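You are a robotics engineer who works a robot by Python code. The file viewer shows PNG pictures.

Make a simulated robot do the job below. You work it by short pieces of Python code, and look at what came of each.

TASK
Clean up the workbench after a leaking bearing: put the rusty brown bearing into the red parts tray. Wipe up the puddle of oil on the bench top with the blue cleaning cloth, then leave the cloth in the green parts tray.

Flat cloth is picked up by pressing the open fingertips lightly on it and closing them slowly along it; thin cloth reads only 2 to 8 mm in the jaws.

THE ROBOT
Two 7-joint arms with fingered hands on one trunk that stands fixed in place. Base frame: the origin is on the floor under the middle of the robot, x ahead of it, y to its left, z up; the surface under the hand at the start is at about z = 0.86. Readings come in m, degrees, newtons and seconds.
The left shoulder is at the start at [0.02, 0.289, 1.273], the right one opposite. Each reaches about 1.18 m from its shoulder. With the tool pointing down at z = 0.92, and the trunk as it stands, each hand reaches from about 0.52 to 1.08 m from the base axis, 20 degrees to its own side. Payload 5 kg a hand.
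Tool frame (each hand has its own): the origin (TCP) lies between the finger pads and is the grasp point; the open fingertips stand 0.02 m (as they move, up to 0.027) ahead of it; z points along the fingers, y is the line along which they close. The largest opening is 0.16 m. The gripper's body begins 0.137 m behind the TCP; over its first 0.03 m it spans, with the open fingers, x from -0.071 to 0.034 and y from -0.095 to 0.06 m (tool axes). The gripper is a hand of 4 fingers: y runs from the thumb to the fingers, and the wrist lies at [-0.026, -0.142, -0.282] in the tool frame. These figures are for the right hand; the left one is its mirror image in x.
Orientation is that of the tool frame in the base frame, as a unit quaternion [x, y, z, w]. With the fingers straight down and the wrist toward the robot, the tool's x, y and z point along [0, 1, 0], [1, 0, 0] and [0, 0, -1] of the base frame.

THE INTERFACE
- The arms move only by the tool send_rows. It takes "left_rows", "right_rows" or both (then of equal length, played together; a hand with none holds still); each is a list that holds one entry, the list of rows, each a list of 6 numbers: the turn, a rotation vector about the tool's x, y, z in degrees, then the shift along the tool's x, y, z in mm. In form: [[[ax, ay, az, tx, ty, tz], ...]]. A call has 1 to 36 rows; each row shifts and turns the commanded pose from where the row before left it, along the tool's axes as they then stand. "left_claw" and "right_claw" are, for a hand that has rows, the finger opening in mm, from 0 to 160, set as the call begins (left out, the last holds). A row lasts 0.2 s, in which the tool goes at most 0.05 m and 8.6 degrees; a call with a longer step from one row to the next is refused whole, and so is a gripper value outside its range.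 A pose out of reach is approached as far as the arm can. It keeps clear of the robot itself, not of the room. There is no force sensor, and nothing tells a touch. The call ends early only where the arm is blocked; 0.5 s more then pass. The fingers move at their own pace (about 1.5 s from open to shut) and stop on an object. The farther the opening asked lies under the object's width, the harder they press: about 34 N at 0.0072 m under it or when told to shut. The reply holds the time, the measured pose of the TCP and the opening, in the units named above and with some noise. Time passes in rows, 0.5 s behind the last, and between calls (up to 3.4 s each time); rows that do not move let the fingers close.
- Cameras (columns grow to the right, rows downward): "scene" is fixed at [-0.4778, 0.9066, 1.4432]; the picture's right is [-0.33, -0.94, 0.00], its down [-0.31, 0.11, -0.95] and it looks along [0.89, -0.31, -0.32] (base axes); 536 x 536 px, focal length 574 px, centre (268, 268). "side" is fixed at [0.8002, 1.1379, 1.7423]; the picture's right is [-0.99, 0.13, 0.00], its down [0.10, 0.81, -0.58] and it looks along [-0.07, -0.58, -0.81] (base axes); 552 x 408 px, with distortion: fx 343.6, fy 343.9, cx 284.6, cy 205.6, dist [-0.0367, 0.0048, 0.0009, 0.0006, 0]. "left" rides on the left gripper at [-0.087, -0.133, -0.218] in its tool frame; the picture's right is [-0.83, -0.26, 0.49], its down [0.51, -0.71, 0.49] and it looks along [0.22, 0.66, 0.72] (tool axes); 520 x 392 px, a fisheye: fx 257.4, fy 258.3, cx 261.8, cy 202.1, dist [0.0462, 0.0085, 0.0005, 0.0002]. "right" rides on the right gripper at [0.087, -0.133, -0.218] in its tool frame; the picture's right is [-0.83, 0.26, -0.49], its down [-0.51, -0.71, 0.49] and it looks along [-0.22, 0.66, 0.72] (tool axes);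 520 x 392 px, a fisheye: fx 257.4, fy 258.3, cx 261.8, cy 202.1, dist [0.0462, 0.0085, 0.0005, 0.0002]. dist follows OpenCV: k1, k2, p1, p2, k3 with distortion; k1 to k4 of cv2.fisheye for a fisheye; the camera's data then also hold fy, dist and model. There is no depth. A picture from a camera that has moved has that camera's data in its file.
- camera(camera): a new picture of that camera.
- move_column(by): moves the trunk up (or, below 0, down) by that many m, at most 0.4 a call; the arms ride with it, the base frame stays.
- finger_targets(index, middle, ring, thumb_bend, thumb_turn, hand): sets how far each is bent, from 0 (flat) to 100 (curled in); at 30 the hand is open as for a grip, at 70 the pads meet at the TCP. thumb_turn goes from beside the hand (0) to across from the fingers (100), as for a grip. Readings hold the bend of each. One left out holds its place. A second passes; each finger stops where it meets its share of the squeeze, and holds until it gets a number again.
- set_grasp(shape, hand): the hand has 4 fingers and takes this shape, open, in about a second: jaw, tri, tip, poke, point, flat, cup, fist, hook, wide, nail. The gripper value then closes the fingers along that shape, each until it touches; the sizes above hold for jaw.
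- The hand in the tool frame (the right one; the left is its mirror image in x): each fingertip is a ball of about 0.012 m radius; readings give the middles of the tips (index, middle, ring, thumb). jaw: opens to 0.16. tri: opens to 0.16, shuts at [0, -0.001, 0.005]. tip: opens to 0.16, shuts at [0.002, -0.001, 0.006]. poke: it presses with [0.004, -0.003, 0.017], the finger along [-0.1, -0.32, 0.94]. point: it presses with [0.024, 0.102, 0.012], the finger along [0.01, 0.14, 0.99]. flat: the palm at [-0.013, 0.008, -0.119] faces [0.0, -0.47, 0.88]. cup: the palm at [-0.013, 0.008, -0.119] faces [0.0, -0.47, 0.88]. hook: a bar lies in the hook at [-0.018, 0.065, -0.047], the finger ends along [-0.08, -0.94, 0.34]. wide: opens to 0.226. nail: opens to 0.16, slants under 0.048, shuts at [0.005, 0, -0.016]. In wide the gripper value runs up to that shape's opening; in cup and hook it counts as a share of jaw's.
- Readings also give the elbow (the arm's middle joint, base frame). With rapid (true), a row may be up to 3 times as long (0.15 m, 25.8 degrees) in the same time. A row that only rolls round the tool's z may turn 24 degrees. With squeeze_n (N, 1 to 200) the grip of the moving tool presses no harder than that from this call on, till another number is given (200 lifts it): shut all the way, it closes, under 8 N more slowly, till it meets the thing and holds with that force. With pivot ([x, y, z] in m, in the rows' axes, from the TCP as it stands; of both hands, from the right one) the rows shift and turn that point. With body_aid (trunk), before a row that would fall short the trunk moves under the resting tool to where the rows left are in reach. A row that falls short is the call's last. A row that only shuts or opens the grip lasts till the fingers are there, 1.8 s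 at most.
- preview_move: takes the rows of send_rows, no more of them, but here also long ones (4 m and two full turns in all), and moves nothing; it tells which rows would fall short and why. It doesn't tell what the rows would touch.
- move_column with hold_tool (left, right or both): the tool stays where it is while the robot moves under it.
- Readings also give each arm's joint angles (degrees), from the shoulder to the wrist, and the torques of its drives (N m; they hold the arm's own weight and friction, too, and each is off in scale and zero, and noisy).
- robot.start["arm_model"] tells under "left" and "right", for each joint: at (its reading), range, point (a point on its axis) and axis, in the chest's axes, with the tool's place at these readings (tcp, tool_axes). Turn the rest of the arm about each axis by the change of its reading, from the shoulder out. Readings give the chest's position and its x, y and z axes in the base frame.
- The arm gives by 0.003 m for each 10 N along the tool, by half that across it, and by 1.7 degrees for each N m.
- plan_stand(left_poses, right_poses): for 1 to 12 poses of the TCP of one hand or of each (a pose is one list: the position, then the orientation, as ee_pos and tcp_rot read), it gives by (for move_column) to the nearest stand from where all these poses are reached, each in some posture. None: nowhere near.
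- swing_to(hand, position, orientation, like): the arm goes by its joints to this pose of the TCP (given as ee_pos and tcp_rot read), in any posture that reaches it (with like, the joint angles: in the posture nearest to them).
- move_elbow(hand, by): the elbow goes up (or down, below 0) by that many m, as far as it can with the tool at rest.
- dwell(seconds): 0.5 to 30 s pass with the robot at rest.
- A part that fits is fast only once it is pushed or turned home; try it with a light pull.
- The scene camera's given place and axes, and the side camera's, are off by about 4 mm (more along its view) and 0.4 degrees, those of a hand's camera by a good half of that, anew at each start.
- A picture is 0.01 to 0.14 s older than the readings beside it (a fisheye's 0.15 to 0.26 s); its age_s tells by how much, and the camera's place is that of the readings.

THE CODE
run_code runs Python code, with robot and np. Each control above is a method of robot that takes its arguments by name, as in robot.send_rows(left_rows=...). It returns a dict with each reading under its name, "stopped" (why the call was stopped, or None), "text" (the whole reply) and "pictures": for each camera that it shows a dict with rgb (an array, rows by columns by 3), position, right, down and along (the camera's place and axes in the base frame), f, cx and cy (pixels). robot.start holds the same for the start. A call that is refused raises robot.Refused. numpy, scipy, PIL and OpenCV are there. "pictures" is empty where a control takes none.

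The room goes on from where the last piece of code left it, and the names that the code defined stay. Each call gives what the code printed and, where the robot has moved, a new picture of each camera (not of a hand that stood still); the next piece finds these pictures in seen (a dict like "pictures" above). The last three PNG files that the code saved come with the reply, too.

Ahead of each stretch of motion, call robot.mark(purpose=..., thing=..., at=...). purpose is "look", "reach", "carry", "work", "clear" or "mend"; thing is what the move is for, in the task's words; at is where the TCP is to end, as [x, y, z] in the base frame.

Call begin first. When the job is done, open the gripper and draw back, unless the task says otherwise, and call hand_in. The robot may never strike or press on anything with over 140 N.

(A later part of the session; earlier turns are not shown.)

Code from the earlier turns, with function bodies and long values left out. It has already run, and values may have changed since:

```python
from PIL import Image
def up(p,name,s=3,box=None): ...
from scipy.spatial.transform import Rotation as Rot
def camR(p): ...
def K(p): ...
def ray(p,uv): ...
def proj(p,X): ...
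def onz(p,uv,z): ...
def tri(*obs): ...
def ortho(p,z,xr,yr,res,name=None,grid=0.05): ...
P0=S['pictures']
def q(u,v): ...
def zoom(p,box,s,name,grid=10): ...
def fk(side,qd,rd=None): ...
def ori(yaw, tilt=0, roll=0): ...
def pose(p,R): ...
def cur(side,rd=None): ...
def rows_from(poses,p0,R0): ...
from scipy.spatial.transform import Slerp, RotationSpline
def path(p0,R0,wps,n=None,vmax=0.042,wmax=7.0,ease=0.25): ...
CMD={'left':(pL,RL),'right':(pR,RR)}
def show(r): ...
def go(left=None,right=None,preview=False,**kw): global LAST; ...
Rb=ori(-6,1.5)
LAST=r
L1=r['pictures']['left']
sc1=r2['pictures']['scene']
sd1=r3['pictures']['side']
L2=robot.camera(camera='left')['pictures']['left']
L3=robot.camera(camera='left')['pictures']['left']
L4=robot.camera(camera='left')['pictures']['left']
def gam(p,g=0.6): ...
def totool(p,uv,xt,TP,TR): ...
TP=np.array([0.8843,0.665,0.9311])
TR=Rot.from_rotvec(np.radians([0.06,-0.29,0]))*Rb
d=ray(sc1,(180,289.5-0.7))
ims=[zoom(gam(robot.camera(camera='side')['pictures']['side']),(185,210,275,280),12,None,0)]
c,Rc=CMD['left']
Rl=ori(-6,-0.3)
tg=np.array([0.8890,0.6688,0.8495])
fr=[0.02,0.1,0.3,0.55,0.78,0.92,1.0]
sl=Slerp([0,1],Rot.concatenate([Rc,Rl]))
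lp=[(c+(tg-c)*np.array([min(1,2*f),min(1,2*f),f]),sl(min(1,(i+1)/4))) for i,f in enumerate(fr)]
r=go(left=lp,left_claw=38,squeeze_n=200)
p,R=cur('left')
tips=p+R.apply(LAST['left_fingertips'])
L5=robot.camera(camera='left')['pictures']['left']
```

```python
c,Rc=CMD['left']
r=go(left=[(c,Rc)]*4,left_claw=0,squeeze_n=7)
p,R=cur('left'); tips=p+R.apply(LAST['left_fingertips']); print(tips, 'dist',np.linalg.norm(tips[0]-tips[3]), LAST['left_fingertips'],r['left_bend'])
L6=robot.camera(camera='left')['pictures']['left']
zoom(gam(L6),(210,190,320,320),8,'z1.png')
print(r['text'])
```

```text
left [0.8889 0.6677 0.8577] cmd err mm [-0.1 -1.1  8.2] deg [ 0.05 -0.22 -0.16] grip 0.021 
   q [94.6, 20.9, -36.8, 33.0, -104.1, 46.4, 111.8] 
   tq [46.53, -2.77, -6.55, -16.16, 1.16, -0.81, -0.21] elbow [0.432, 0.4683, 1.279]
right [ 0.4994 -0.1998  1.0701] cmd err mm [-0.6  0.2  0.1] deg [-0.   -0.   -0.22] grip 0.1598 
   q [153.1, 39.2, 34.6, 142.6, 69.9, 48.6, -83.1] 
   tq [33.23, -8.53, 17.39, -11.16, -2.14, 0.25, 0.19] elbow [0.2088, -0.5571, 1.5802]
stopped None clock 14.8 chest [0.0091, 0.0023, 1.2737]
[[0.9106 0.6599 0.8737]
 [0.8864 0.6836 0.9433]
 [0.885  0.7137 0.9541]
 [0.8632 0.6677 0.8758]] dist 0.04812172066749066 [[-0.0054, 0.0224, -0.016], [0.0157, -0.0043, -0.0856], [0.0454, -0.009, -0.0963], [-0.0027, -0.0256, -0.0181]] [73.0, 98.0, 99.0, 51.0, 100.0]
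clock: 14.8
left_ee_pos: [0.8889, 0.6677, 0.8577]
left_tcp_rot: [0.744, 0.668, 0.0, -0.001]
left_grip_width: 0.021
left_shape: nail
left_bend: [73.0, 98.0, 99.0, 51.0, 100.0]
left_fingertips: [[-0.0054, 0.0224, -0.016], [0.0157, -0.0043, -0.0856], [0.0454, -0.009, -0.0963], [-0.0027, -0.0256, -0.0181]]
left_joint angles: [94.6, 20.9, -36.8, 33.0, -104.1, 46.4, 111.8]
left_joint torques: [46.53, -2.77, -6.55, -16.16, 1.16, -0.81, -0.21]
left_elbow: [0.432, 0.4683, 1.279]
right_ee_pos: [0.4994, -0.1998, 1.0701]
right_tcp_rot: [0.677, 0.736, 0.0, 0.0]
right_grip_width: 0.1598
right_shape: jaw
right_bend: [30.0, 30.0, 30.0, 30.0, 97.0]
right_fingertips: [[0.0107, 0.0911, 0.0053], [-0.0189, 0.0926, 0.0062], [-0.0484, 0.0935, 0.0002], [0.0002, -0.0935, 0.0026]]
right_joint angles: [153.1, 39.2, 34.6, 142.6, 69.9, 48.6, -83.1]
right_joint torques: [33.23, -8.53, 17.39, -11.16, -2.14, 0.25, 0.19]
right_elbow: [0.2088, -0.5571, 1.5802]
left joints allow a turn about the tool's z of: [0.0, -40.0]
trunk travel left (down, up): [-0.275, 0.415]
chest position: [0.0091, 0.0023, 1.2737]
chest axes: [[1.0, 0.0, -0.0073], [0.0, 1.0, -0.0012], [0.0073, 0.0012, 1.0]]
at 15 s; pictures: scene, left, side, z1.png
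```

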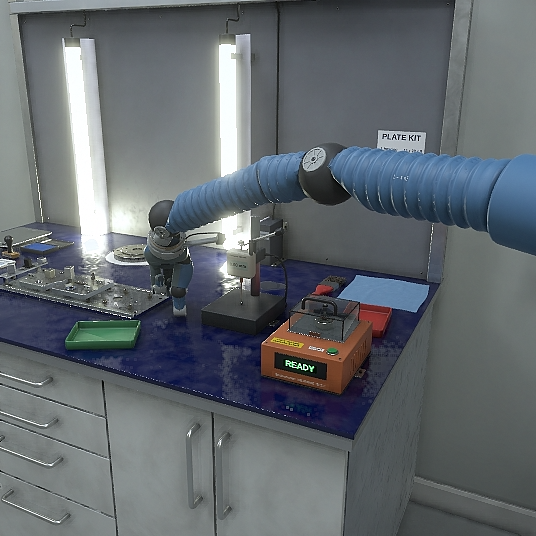

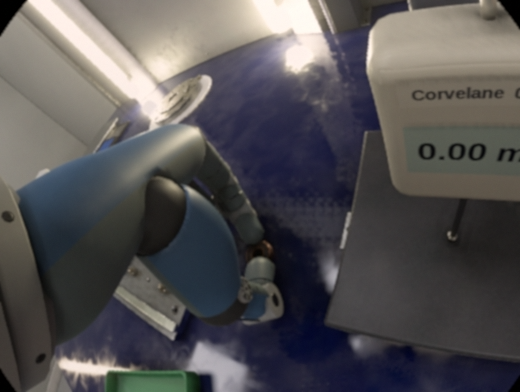

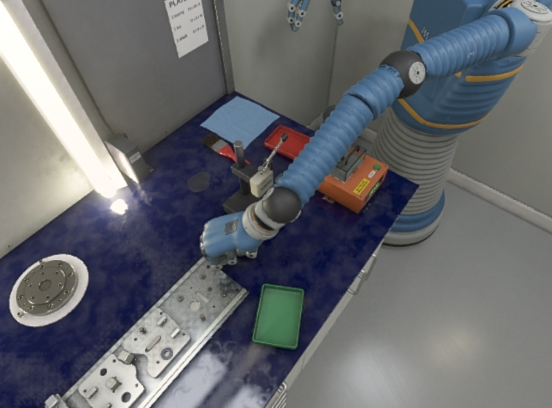

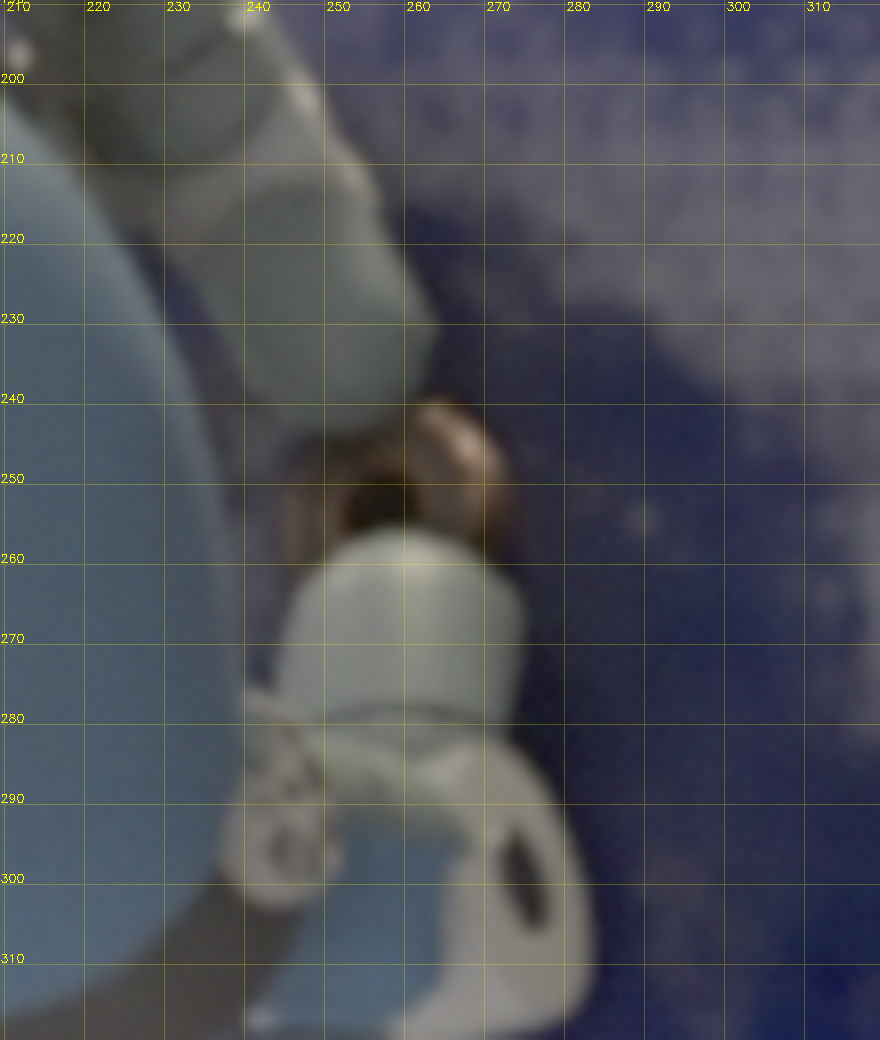

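```python
c,Rc=CMD['left']
r=go(left=[(c+[0,0,z],Rc) for z in (0.002,0.005,0.009,0.014)])
p,R=cur('left'); tips=p+R.apply(LAST['left_fingertips']); print(tips, 'dist',np.linalg.norm(tips[0]-tips[3]), LAST['left_fingertips'],r['left_bend'])
L7=robot.camera(camera='left')['pictures']['left']
zoom(gam(L7),(210,190,320,320),8,'z1.png')
```

```text
left [0.8883 0.6703 0.8689] cmd err mm [-0.7  1.5  5.4] deg [ 0.23  0.09 -0.  ] grip 0.0179 
   q [96.1, 20.4, -37.4, 34.6, -104.3, 46.8, 111.5] 
   tq [51.23, -5.01, -6.79, -18.55, 2.18, -1.19, 0.04] elbow [0.4331, 0.4638, 1.2914]
right [ 0.4994 -0.1998  1.0699] cmd err mm [-0.6  0.2 -0.1] deg [-0.   -0.   -0.22] grip 0.1598 
   q [153.2, 39.3, 34.6, 142.7, 69.9, 48.6, -83.0] 
   tq [32.93, -9.55, 16.63, -11.85, -2.02, 0.28, 0.27] elbow [0.2077, -0.5579, 1.5815]
stopped None clock 16.2 chest [0.0099, 0.0008, 1.2734]
[[0.908  0.6611 0.884 ]
 [0.8859 0.6845 0.9596]
 [0.8868 0.7152 0.9697]
 [0.8641 0.6696 0.8861]] dist 0.04469429493794487 [[-0.007, 0.0204, -0.0153], [0.0142, -0.0045, -0.0906], [0.0449, -0.0069, -0.1006], [-0.0032, -0.0241, -0.017]] [73.0, 100.0, 100.0, 51.0, 100.0]
at 16 s; pictures: scene, left, side, z1.png
```

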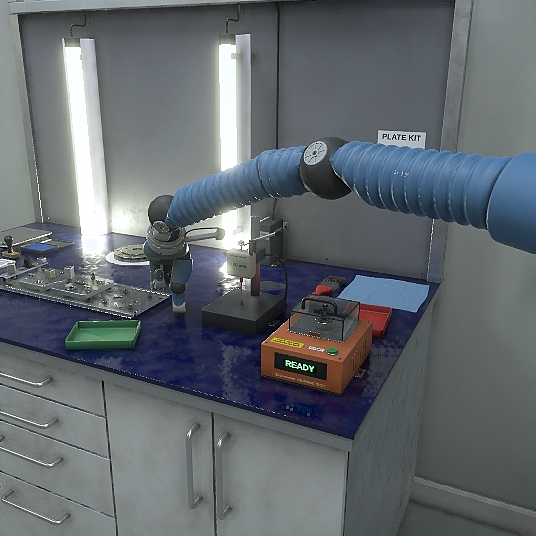

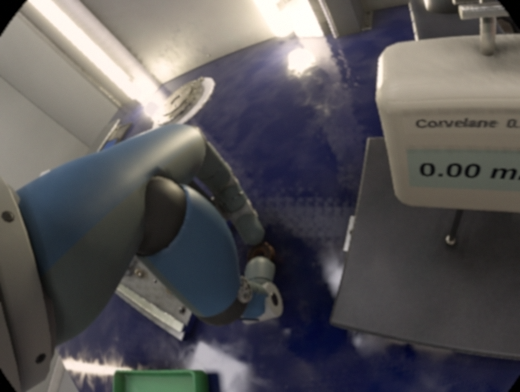

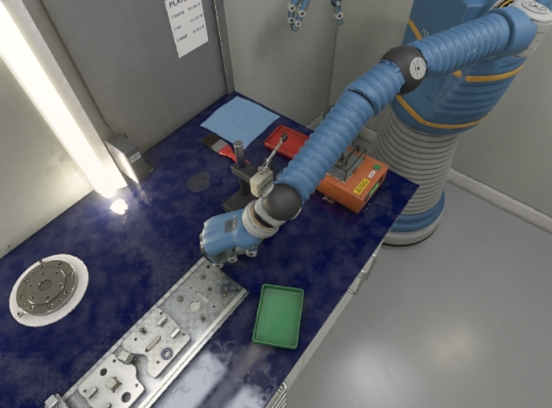

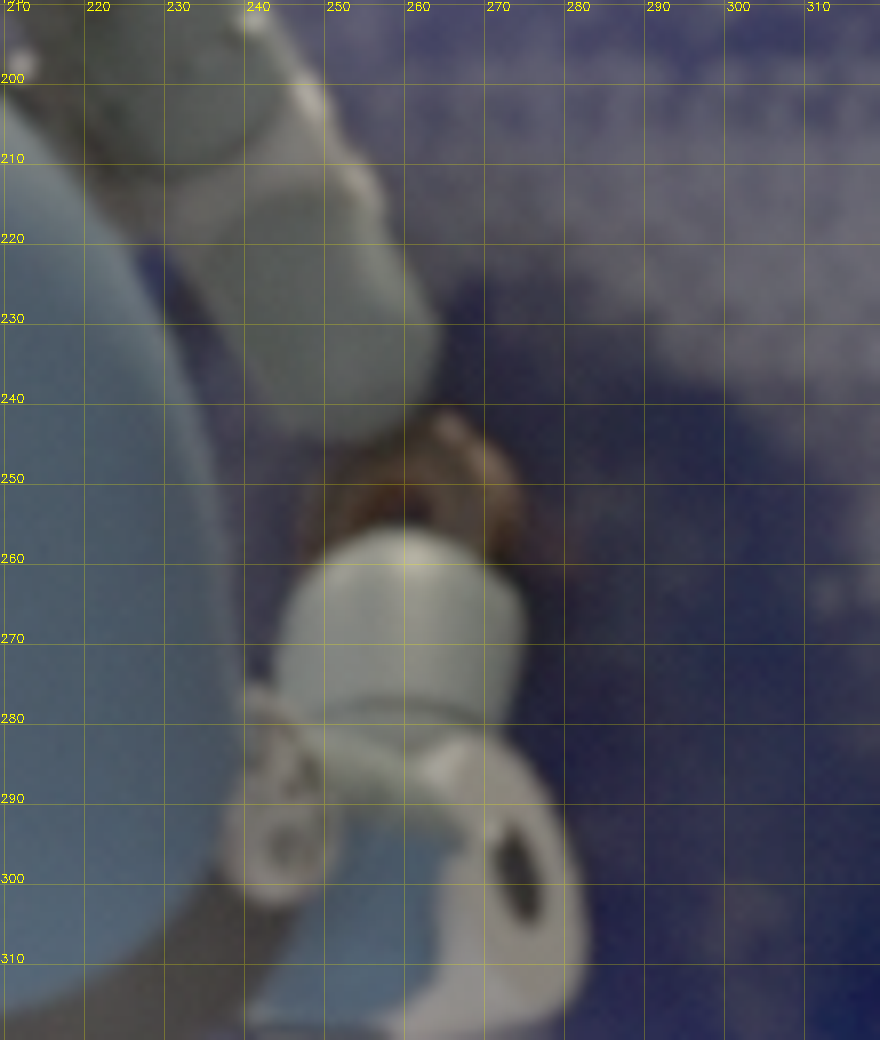

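```python
r=robot.dwell(seconds=2); LAST=r
print(r['left_grip_width'],r['left_fingertips'],r['left_ee_pos'])
L8=robot.camera(camera='left')['pictures']['left']
Image.fromarray(np.hstack([zoom(gam(x),(230,220,290,290),8,None) for x in (L6,L7,L8)])).save('z1.png')
zoom(gam(robot.camera(camera='scene')['pictures']['scene']),(150,280,210,330),14,'z2.png')
```

```text
0.0179 [[-0.007, 0.0204, -0.0153], [0.0139, -0.0037, -0.092], [0.0449, -0.0063, -0.103], [-0.0032, -0.0241, -0.017]] [0.8882, 0.67, 0.8692]
at 18 s; pictures: scene, side, z1.png, z2.png
```

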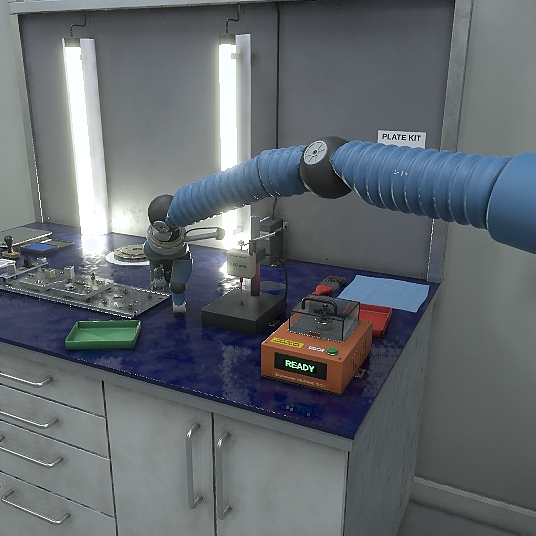

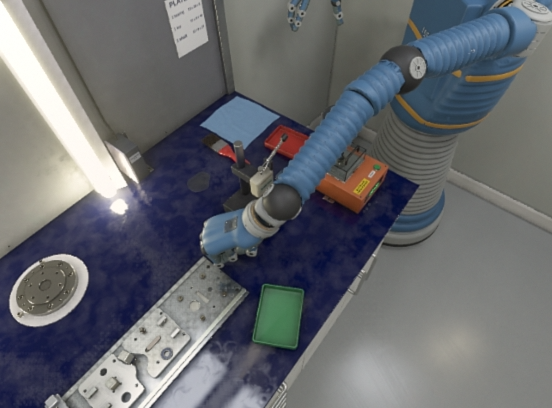

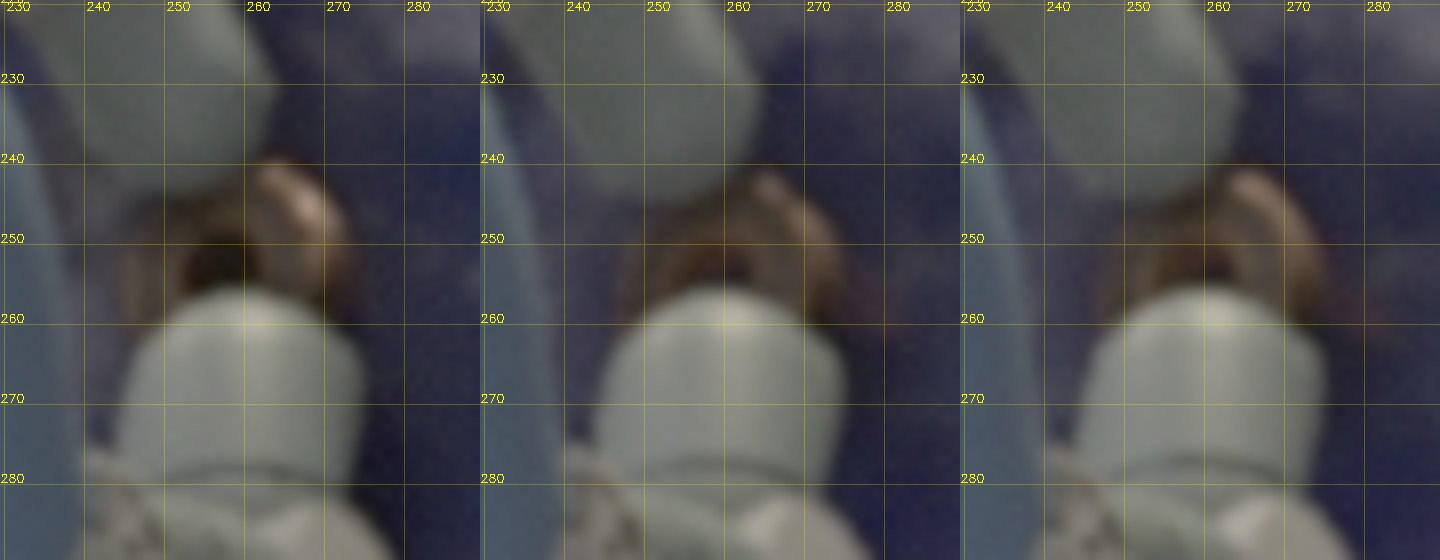

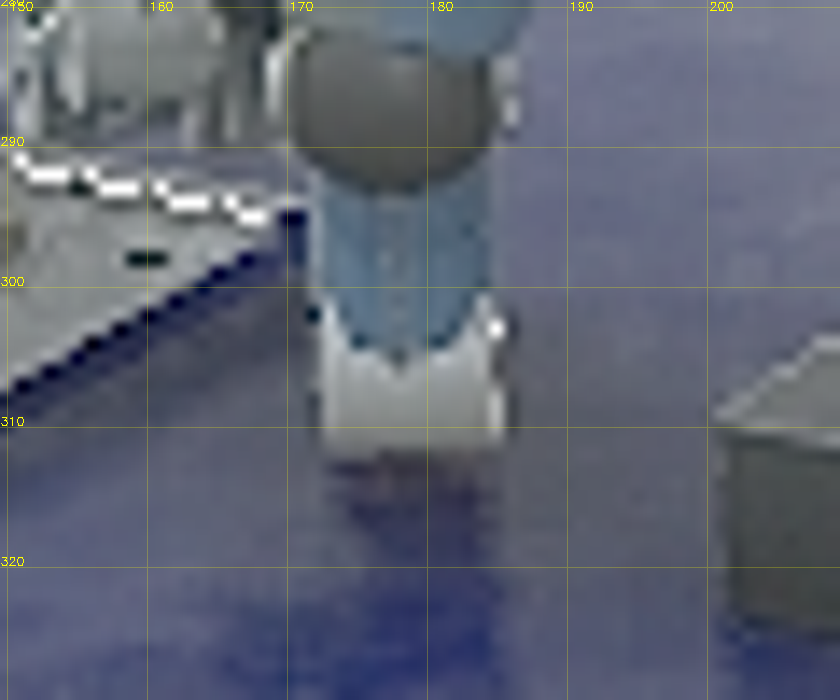

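```python
def segd(P,a,b):
    a=np.array(a,float);b=np.array(b,float);t=np.clip(((P-a)@(b-a))/((b-a)@(b-a)),0,1); return np.linalg.norm(P-(a+t[:,None]*(b-a)),axis=1)
def boxd(P,c,h,yaw):
    Q=np.abs(Rot.from_euler('z',-yaw,degrees=True).apply(P-np.array(c)))-np.array(h); return np.linalg.norm(np.maximum(Q,0),axis=1)+np.minimum(Q.max(1),0)
OBS={'column':lambda P:segd(P,(0.838,0.479,0.9),(0.838,0.479,1.102))-0.013,
 'lever':lambda P:segd(P,(0.786,0.53,1.056),(0.714,0.459,1.10))-0.012,
 'head':lambda P:boxd(P,(0.786,0.53,1.01),(0.038,0.02,0.037),45),
 'bracket':lambda P:boxd(P,(0.82,0.497,1.01),(0.018,0.045,0.016),45),
 'cable':lambda P:np.minimum(segd(P,(0.8355,0.457,1.01),(0.84,0.405,0.99)),segd(P,(0.84,0.405,0.99),(0.833,0.40,0.86)))-0.01,
 'gbase':lambda P:boxd(P,(0.798,0.52,0.88),(0.075,0.085,0.02),45),
 'orange':lambda P:boxd(P,(0.50,0.445,0.89),(0.088,0.105,0.035),45),
 'hood':lambda P:boxd(P,(0.535,0.425,0.95),(0.06,0.06,0.05),45),
 'wall':lambda P:(0.963-(P[:,0]-P[:,1]))/2**.5,
 'post':lambda P:segd(P,(0.862,-0.082,0.86),(0.862,-0.082,2))-0.03,
 'lampbox':lambda P:boxd(P,(1.19,0.30,0.925),(0.045,0.06,0.07),45)}
HB=[([0.026,-0.142,-0.282],0.052),([0.026,-0.108,-0.235],0.055),([0.026,-0.08,-0.195],0.055),([0.0,-0.04,-0.165],0.036),([0.045,-0.04,-0.165],0.034),([-0.005,0.03,-0.125],0.028),([0.05,0.03,-0.125],0.028),
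    ([-0.087,-0.133,-0.218],0.024),([-0.045,-0.12,-0.225],0.012),([-0.005,-0.06,-0.11],0.028),([-0.003,-0.07,-0.065],0.02)]
HN=HB+[([-0.003,-0.06,-0.026],0.016),([-0.004,0,-0.015],0.022),([-0.006,0.05,-0.035],0.015),([-0.006,0.065,-0.07],0.016),([0.045,0.04,-0.065],0.02),([0.045,0.0,-0.07],0.02)]
def clear(poses,H,arm=True):
    out={}
    for i,(p,R) in enumerate(poses):
        P=p+R.apply([h[0] for h in H]); rr=np.array([h[1] for h in H])
        if arm:
            w=P[0]; sh=np.array([0.022,0.289,1.273]); A=w+np.outer(np.linspace(0.05,0.4,8),(sh-w)/np.linalg.norm(sh-w))
            P=np.vstack([P,A]); rr=np.r_[rr,[0.055]*8]
        for k,f in OBS.items():
            d=f(P)-rr; j=int(d.argmin())
            if k not in out or d[j]<out[k][0]: out[k]=(round(float(d[j]),3),i,j)
    print({k:v for k,v in out.items() if v[0]<0.08})
robot.mark(purpose='carry',thing='rusty brown bearing',at=[0.682,0.253,0.861])
c,Rc=CMD['left']
Rr=ori(-2,0)
lp=path(c,Rc,[([0.875,0.675,0.94],ori(-6,0)),([0.76,0.65,1.07],ori(-5,0)),([0.63,0.48,1.13],ori(-3,0)),([0.645,0.31,1.06],Rr),([0.68,0.257,0.95],Rr),([0.683,0.253,0.878],Rr)],n=36,ease=0.2)
print(np.round([np.linalg.norm(lp[i+1][0]-lp[i][0])*1000 for i in range(len(lp)-1)],0))
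clear(lp,HN)
r=go(left=lp,preview=True)
```

```text
[ 3.  8. 15. 21. 26. 30. 30. 30. 30. 30. 30. 30. 30. 30. 30. 30. 30. 30. 30. 30. 30. 30. 30. 30. 30. 30. 30. 30. 30. 26. 21. 15.  8.  3.  0.]
{'lever': (0.044, 0, 7), 'head': (0.04, 0, 7), 'bracket': (0.07, 0, 7), 'gbase': (0.037, 0, 10), 'hood': (0.061, 35, 2)}
every row is in reach
left fingertips at the last pose, as now bent (base frame): [[0.703, 0.246, 0.896], [0.679, 0.268, 0.973], [0.678, 0.298, 0.984], [0.658, 0.251, 0.898]]
at 18 s; pictures: scene, side
```

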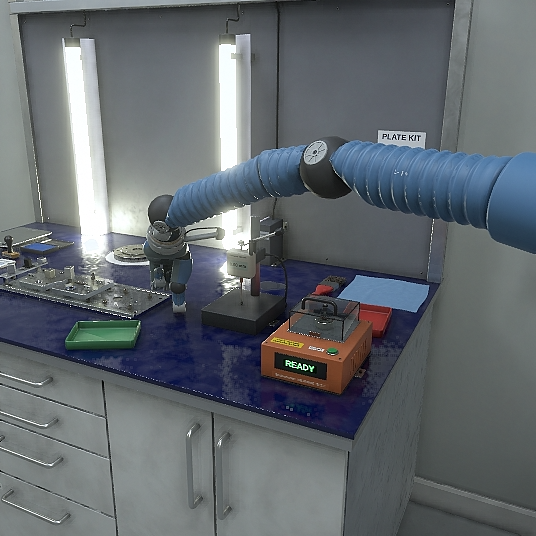

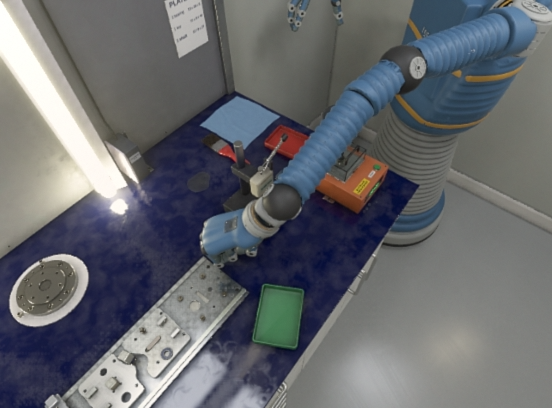

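```python
r=go(left=lp)
p,R=cur('left'); tips=p+R.apply(LAST['left_fingertips']); print(tips, 'dist',np.linalg.norm(tips[0]-tips[3]))
L9=robot.camera(camera='left')['pictures']['left']
up(L9,'z1.png',3)
R9=robot.camera(camera='right')['pictures']['right']
zoom(R9,(0,20,240,170),6,'z2.png',0)
```

```text
left [0.6807 0.2529 0.8804] cmd err mm [-2.3 -0.1  2.4] deg [ 0.4  -0.09 -0.11] grip 0.0174 
   q [131.3, -14.2, -9.8, 114.7, -29.8, 24.0, 39.4] 
   tq [39.38, 2.74, -7.89, -11.98, 0.58, 3.65, -0.11] elbow [0.3679, 0.188, 1.5332]
right [ 0.4996 -0.2024  1.0696] cmd err mm [-0.4 -2.4 -0.4] deg [ 0.08  0.08 -0.22] grip 0.1598 
   q [153.2, 39.1, 34.7, 142.4, 70.3, 48.5, -83.3] 
   tq [33.6, -9.26, 17.84, -10.88, -2.19, 0.21, 0.08] elbow [0.2076, -0.5564, 1.5805]
stopped None clock 26.7 chest [0.0081, -0.002, 1.2708]
[[0.7008 0.245  0.8957]
 [0.6763 0.267  0.9646]
 [0.6732 0.2978 0.9771]
 [0.6565 0.2504 0.8975]] dist 0.04469395932338063
at 27 s; pictures: scene, left, side, z1.png, z2.png
```

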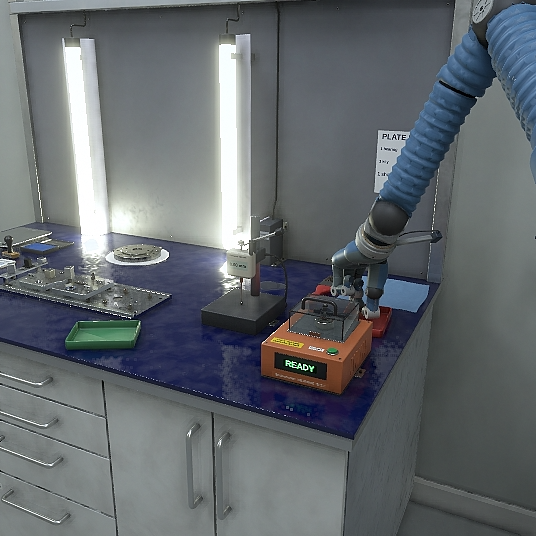

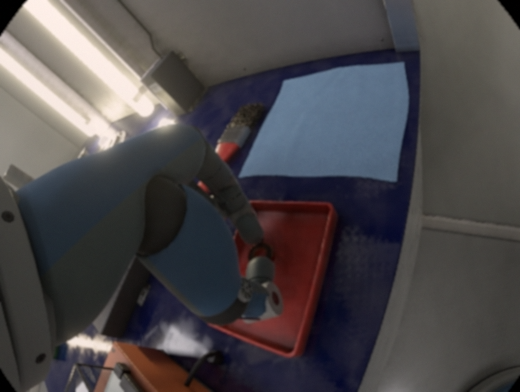

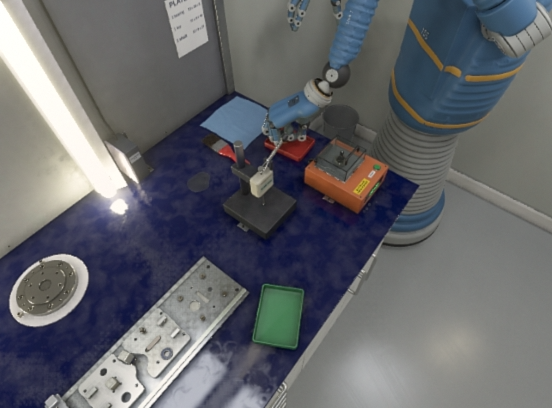

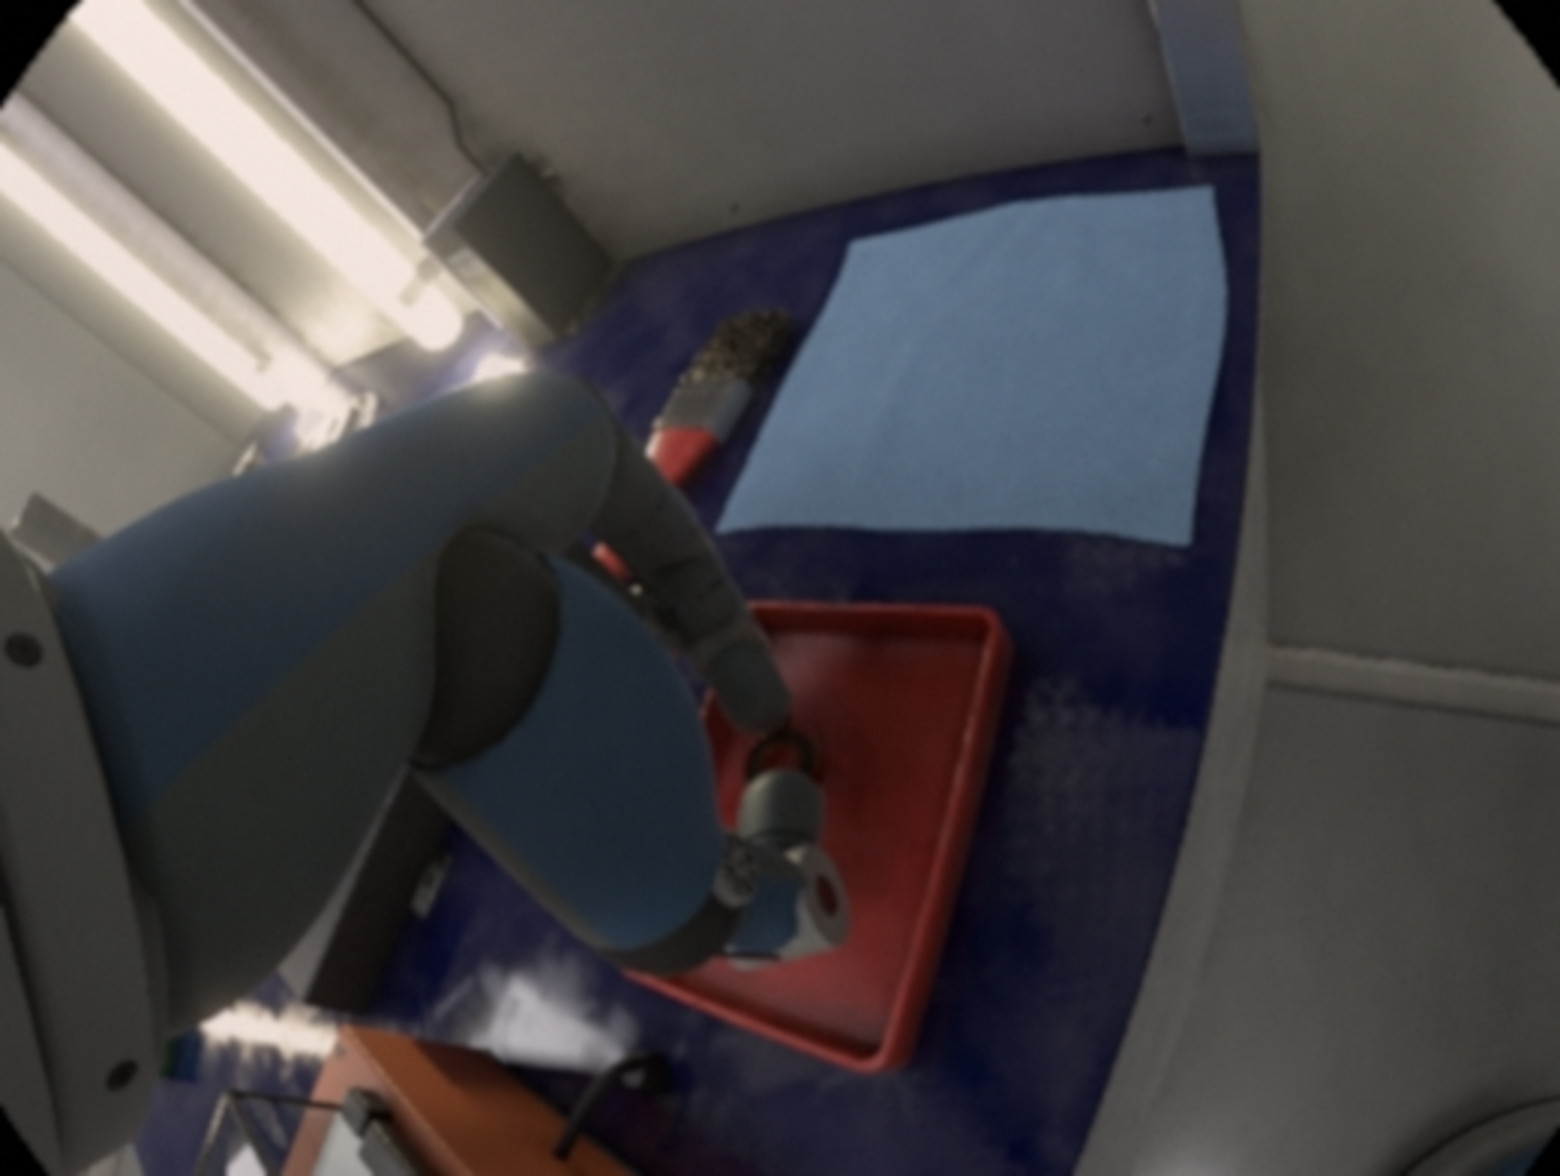

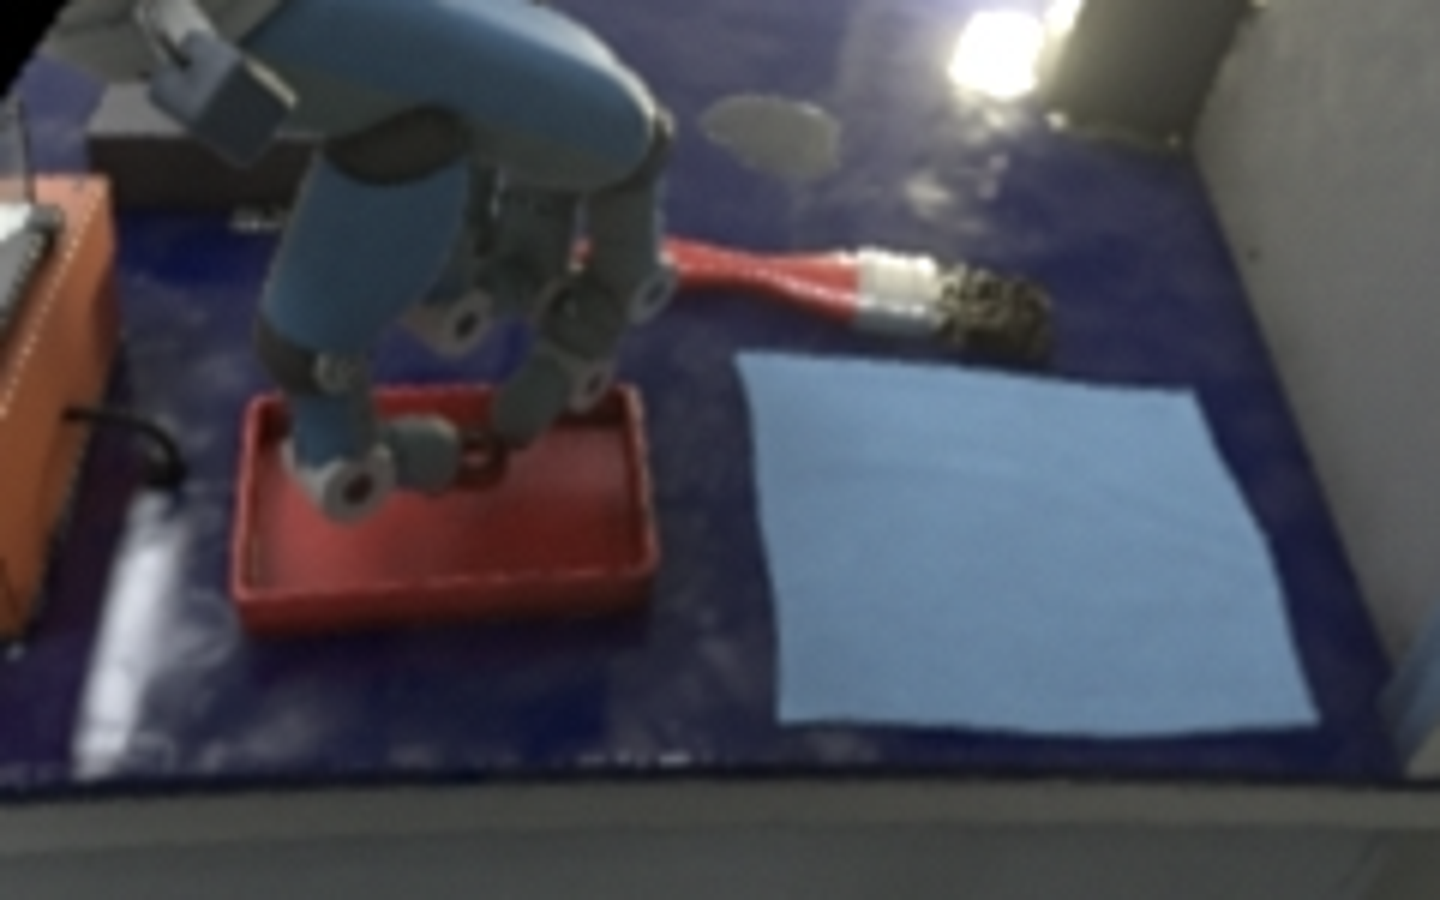

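```python
c,Rc=CMD['left']
r=go(left=[(c+[0,0,-z],Rc) for z in (0.004,0.010,0.015,0.0175)])
robot.mark(purpose='clear',thing='rusty brown bearing',at=[0.69,0.24,0.95])
c,Rc=CMD['left']
r=go(left=[(c,Rc)],left_claw=40,squeeze_n=200)
L10=robot.camera(camera='left')['pictures']['left']
zoom(gam(L10),(200,180,350,370),6,'z1.png',0)
R10=robot.camera(camera='right')['pictures']['right']
zoom(gam(R10),(20,50,140,140),10,'z2.png',0)
```

```text
left [0.6831 0.2539 0.8637] cmd err mm [0.1 0.9 3.2] deg [ 0.16 -0.16  0.06] grip 0.018 
   q [129.4, -13.1, -9.0, 114.0, -25.9, 24.5, 34.9] 
   tq [37.93, 2.57, -7.12, -10.42, 0.43, 3.17, -0.1] elbow [0.3813, 0.1929, 1.5238]
right [ 0.4993 -0.2026  1.0696] cmd err mm [-0.7 -2.6 -0.4] deg [ 0.08  0.08 -0.22] grip 0.1598 
   q [153.1, 39.1, 34.7, 142.4, 70.3, 48.5, -83.3] 
   tq [33.19, -9.19, 17.21, -11.64, -2.09, 0.24, 0.17] elbow [0.2069, -0.5545, 1.5802]
stopped None clock 28.1 chest [0.0076, -0.0022, 1.2712]
left [0.6827 0.2534 0.8632] cmd err mm [-0.3  0.4  2.7] deg [ 0.4  -0.09 -0.11] grip 0.0397 
   q [129.3, -13.1, -9.1, 114.0, -25.9, 24.6, 34.8] 
   tq [40.14, 2.64, -7.5, -10.63, 0.61, 3.67, 0.0] elbow [0.381, 0.1907, 1.5248]
right [ 0.4995 -0.2025  1.0696] cmd err mm [-0.5 -2.5 -0.4] deg [ 0.08  0.08 -0.22] grip 0.1598 
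   q [153.2, 39.1, 34.7, 142.4, 70.3, 48.5, -83.3] 
   tq [33.29, -9.78, 17.26, -11.51, -2.16, 0.15, 0.24] elbow [0.2069, -0.5545, 1.5802]
stopped None clock 30.0 chest [0.008, -0.002, 1.2712]
at 30 s; pictures: scene, left, side, z1.png, z2.png
```

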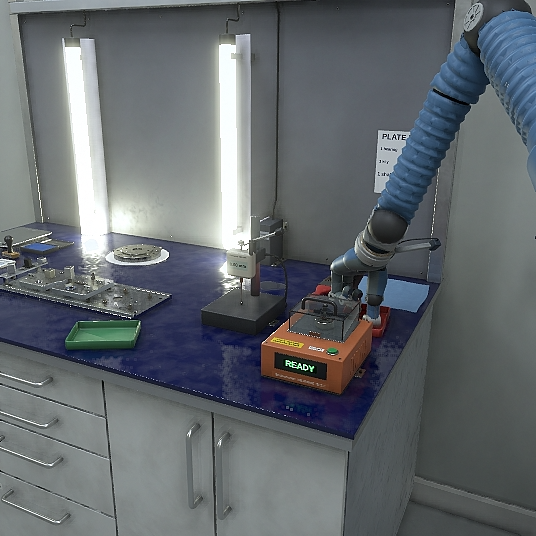

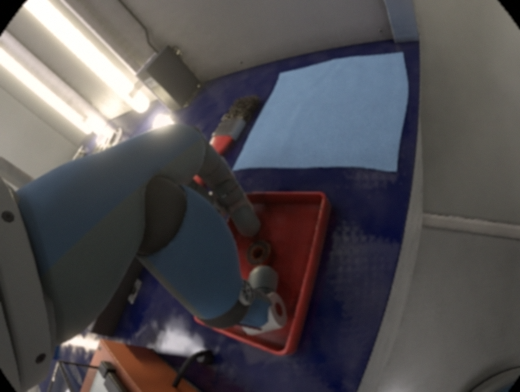

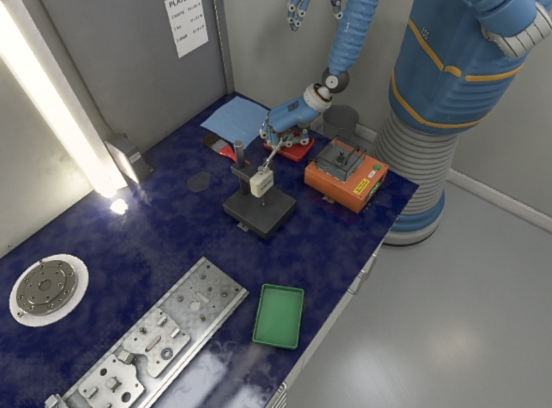

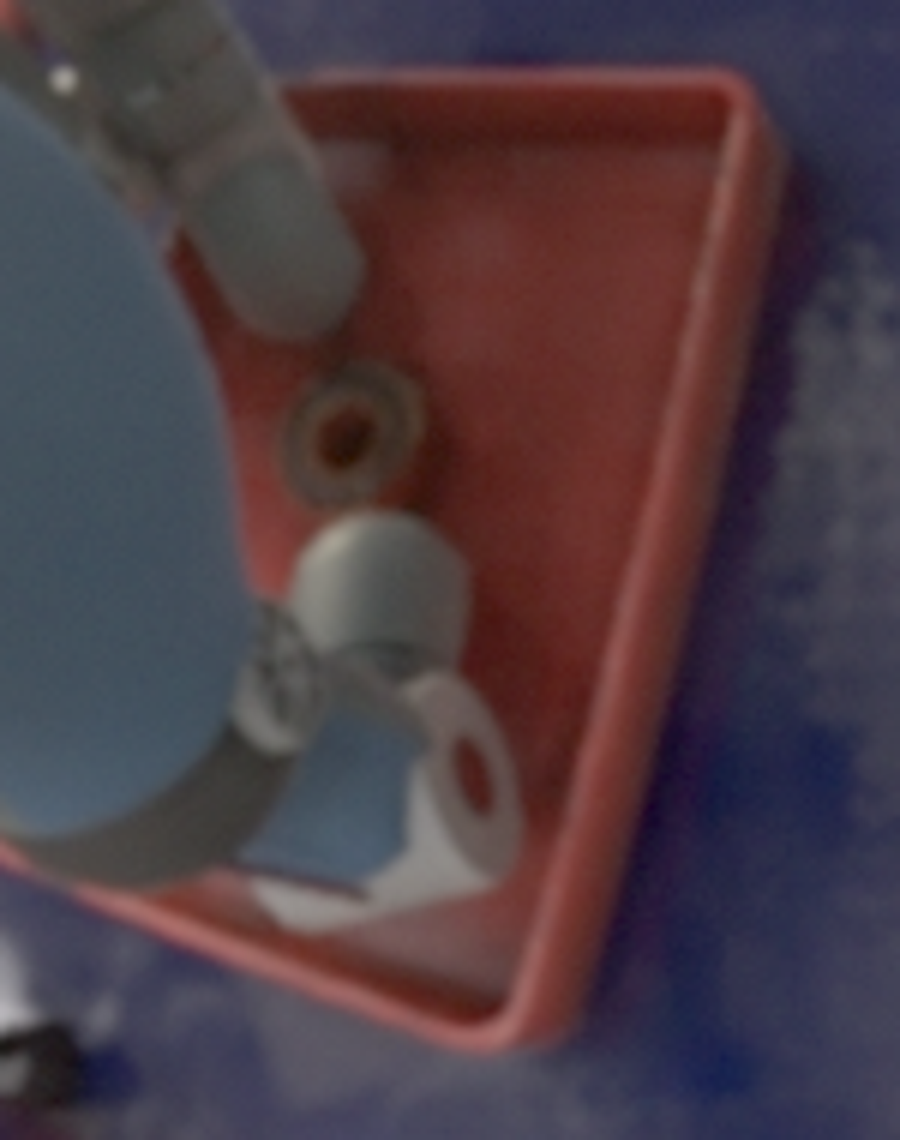

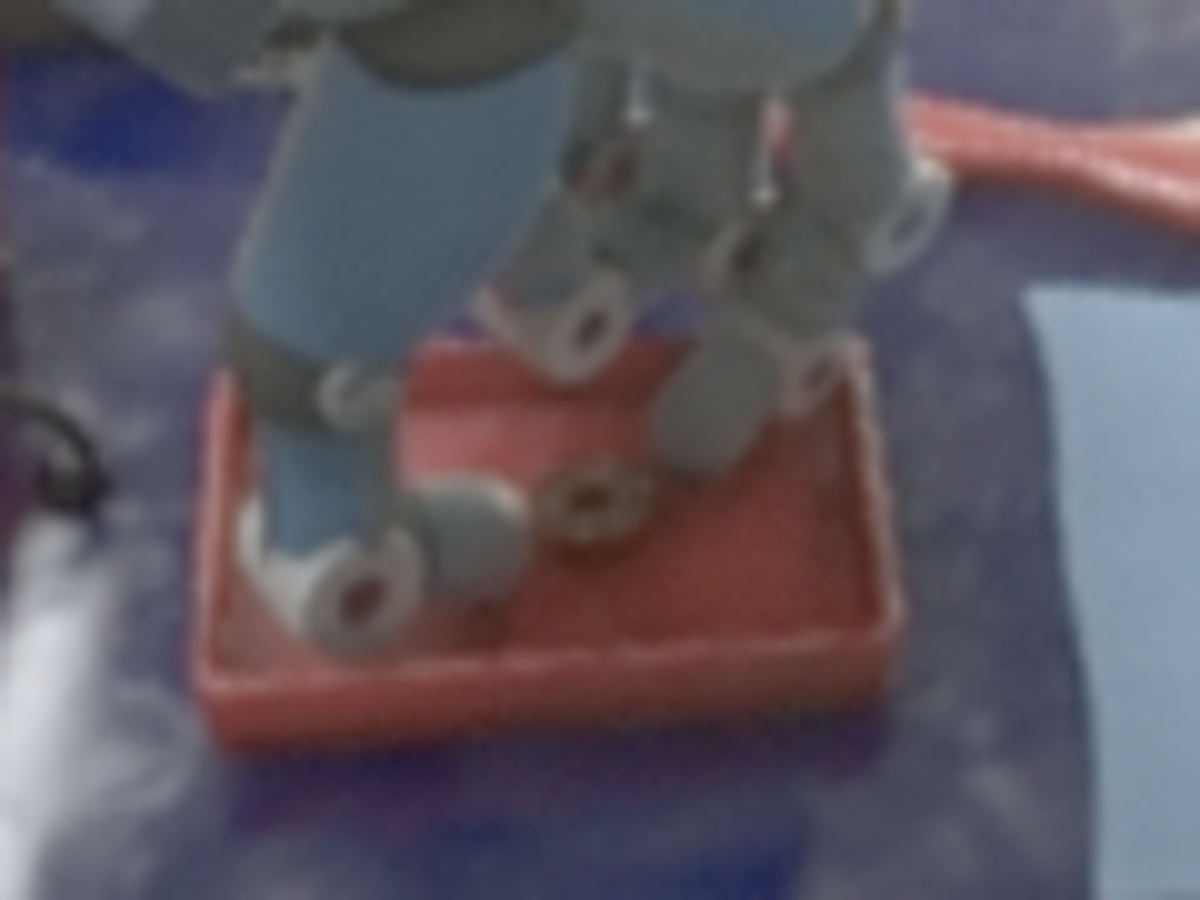

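```python
HJ=HB+[([0,-0.085,-0.03],0.018),([0,-0.093,0.003],0.014),([-0.011,0.092,0.005],0.013),([0.048,0.093,0],0.013),([-0.015,0.098,-0.05],0.018),([0.05,0.098,-0.05],0.018)]
for uv in [q(718,530),q(1191,546),q(1213,187),q(851,241)]: print(onz(L9,uv,0.859))
robot.mark(purpose='reach',thing='blue cleaning cloth',at=[0.838,0.091,0.885])
c,Rc=CMD['left']
Rc_=ori(10,0)
lp=path(c,Rc,[([0.685,0.25,0.915],ori(-2,0)),([0.76,0.17,0.955],ori(4,0)),([0.838,0.091,0.935],Rc_)],vmax=0.035)
print(len(lp)); clear(lp,HN); clear(lp[-1:],HJ)
r=go(left=lp,preview=True)
if 'short' not in r['text']:
    r=go(left=lp)
    r=robot.set_grasp(shape='jaw',hand='left'); LAST=r; show(r); print(r['left_fingertips'])
```

```text
[0.8356 0.2519 0.859 ]
[0.6854 0.0895 0.859 ]
[ 0.8498 -0.0622  0.859 ]
[1.0039 0.101  0.859 ]
12
{'hood': (0.052, 0, 2)}
{'wall': (0.066, 0, 15)}
every row is in reach
left fingertips at the last pose, as now bent (base frame): [[0.87, 0.092, 0.953], [0.828, 0.104, 1.012], [0.818, 0.133, 1.025], [0.804, 0.082, 0.956]]
left [0.837  0.0917 0.9393] cmd err mm [-1.   0.7  4.3] deg [ 0.34 -0.13  0.07] grip 0.0399 
   q [127.3, -23.7, -2.8, 82.6, -15.8, -10.5, 47.2] 
   tq [46.16, 10.72, -8.78, -17.56, -0.79, 3.05, -0.07] elbow [0.3677, 0.112, 1.4923]
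right [ 0.4993 -0.2027  1.0697] cmd err mm [-0.7 -2.7 -0.3] deg [ 0.08  0.08 -0.22] grip 0.1598 
   q [153.2, 38.9, 34.8, 142.5, 70.4, 48.6, -83.1] 
   tq [33.26, -9.09, 17.08, -11.52, -2.29, 0.21, 0.23] elbow [0.2062, -0.5561, 1.5846]
stopped None clock 33.0 chest [0.009, -0.0029, 1.2713]
left [0.8368 0.0905 0.938 ] cmd err mm [-1.2 -0.5  3. ] deg [ 0.18 -0.15 -0.02] grip 0.1489 
   q [127.2, -23.6, -2.7, 82.5, -15.8, -10.3, 47.2] 
   tq [46.91, 9.41, -9.02, -18.02, -0.62, 3.33, 0.02] elbow [0.3689, 0.1128, 1.492]
right [ 0.4997 -0.2024  1.0696] cmd err mm [-0.3 -2.4 -0.4] deg [ 0.08  0.08 -0.22] grip 0.1598 
   q [153.2, 38.9, 34.8, 142.5, 70.3, 48.6, -83.1] 
   tq [34.01, -9.14, 17.16, -10.3, -2.17, 0.22, 0.1] elbow [0.2062, -0.5561, 1.5846]
stopped None clock 33.9 chest [0.0093, -0.0026, 1.2713]
[[-0.0106, 0.0911, 0.0051], [0.0194, 0.0878, 0.0069], [0.0486, 0.0785, 0.0027], [-0.0006, -0.0912, 0.003]]
at 34 s; pictures: scene, left, side
```

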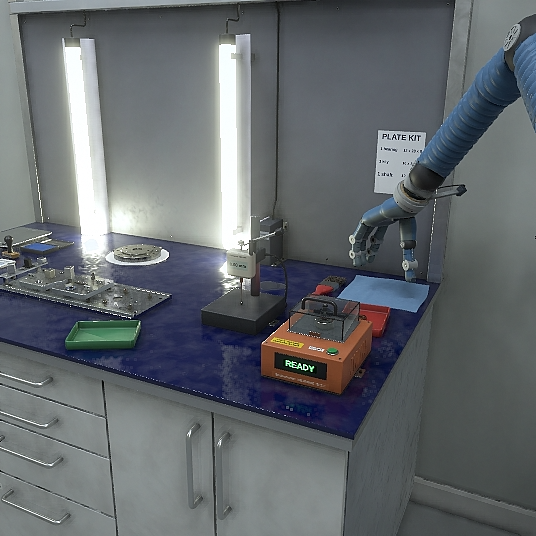

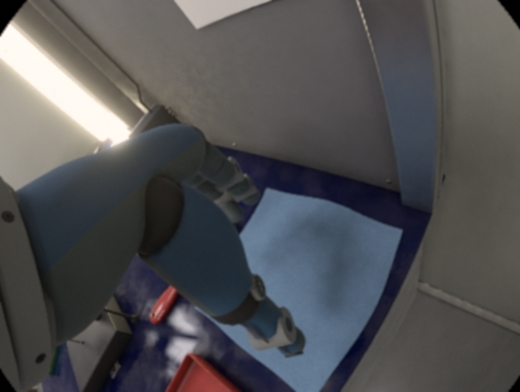

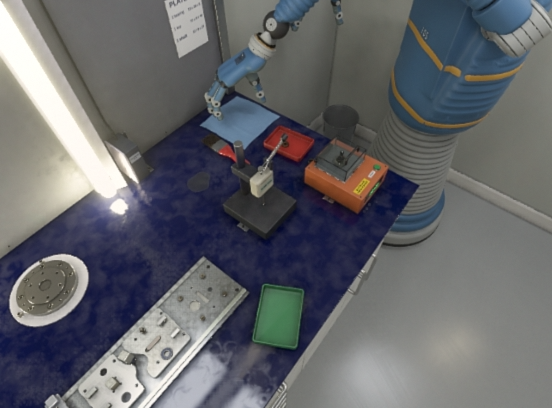

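```python
c,Rc=CMD['left']
lp=path(c,Rc,[([0.841,0.091,0.891],Rc)],n=4)
r=go(left=lp,left_claw=110)
p,R=cur('left'); tips=p+R.apply(LAST['left_fingertips']); print(tips, LAST['left_fingertips'],r['left_bend'])
R11=robot.camera(camera='right')['pictures']['right']
zoom(gam(R11,0.8),(80,20,260,160),7,'z2.png',0)
```

```text
left [0.8408 0.091  0.893 ] cmd err mm [-0.2  0.   2. ] deg [ 0.25 -0.06 -0.02] grip 0.1098 
   q [122.3, -24.5, -4.6, 80.5, -21.1, -8.3, 53.7] 
   tq [46.56, 9.11, -9.2, -17.65, -0.57, 2.95, 0.03] elbow [0.3844, 0.1065, 1.4598]
right [ 0.4994 -0.2026  1.0697] cmd err mm [-0.6 -2.6 -0.3] deg [ 0.08  0.08 -0.22] grip 0.1598 
   q [153.2, 39.0, 34.8, 142.5, 70.3, 48.6, -83.1] 
   tq [32.65, -9.23, 16.86, -11.96, -2.22, 0.26, 0.08] elbow [0.2062, -0.5561, 1.5846]
stopped None clock 37.3 chest [0.0093, -0.0027, 1.2715]
[[0.9078 0.0926 0.8865]
 [0.9029 0.1224 0.8875]
 [0.8997 0.1498 0.8931]
 [0.7762 0.0787 0.8875]] [[-0.0101, 0.0662, 0.0066], [0.0201, 0.0666, 0.0057], [0.0477, 0.0682, 0.0002], [-0.0009, -0.0658, 0.0054]] [42.0, 43.0, 42.0, 43.0, 99.0]
at 37 s; pictures: scene, left, side, z2.png
```

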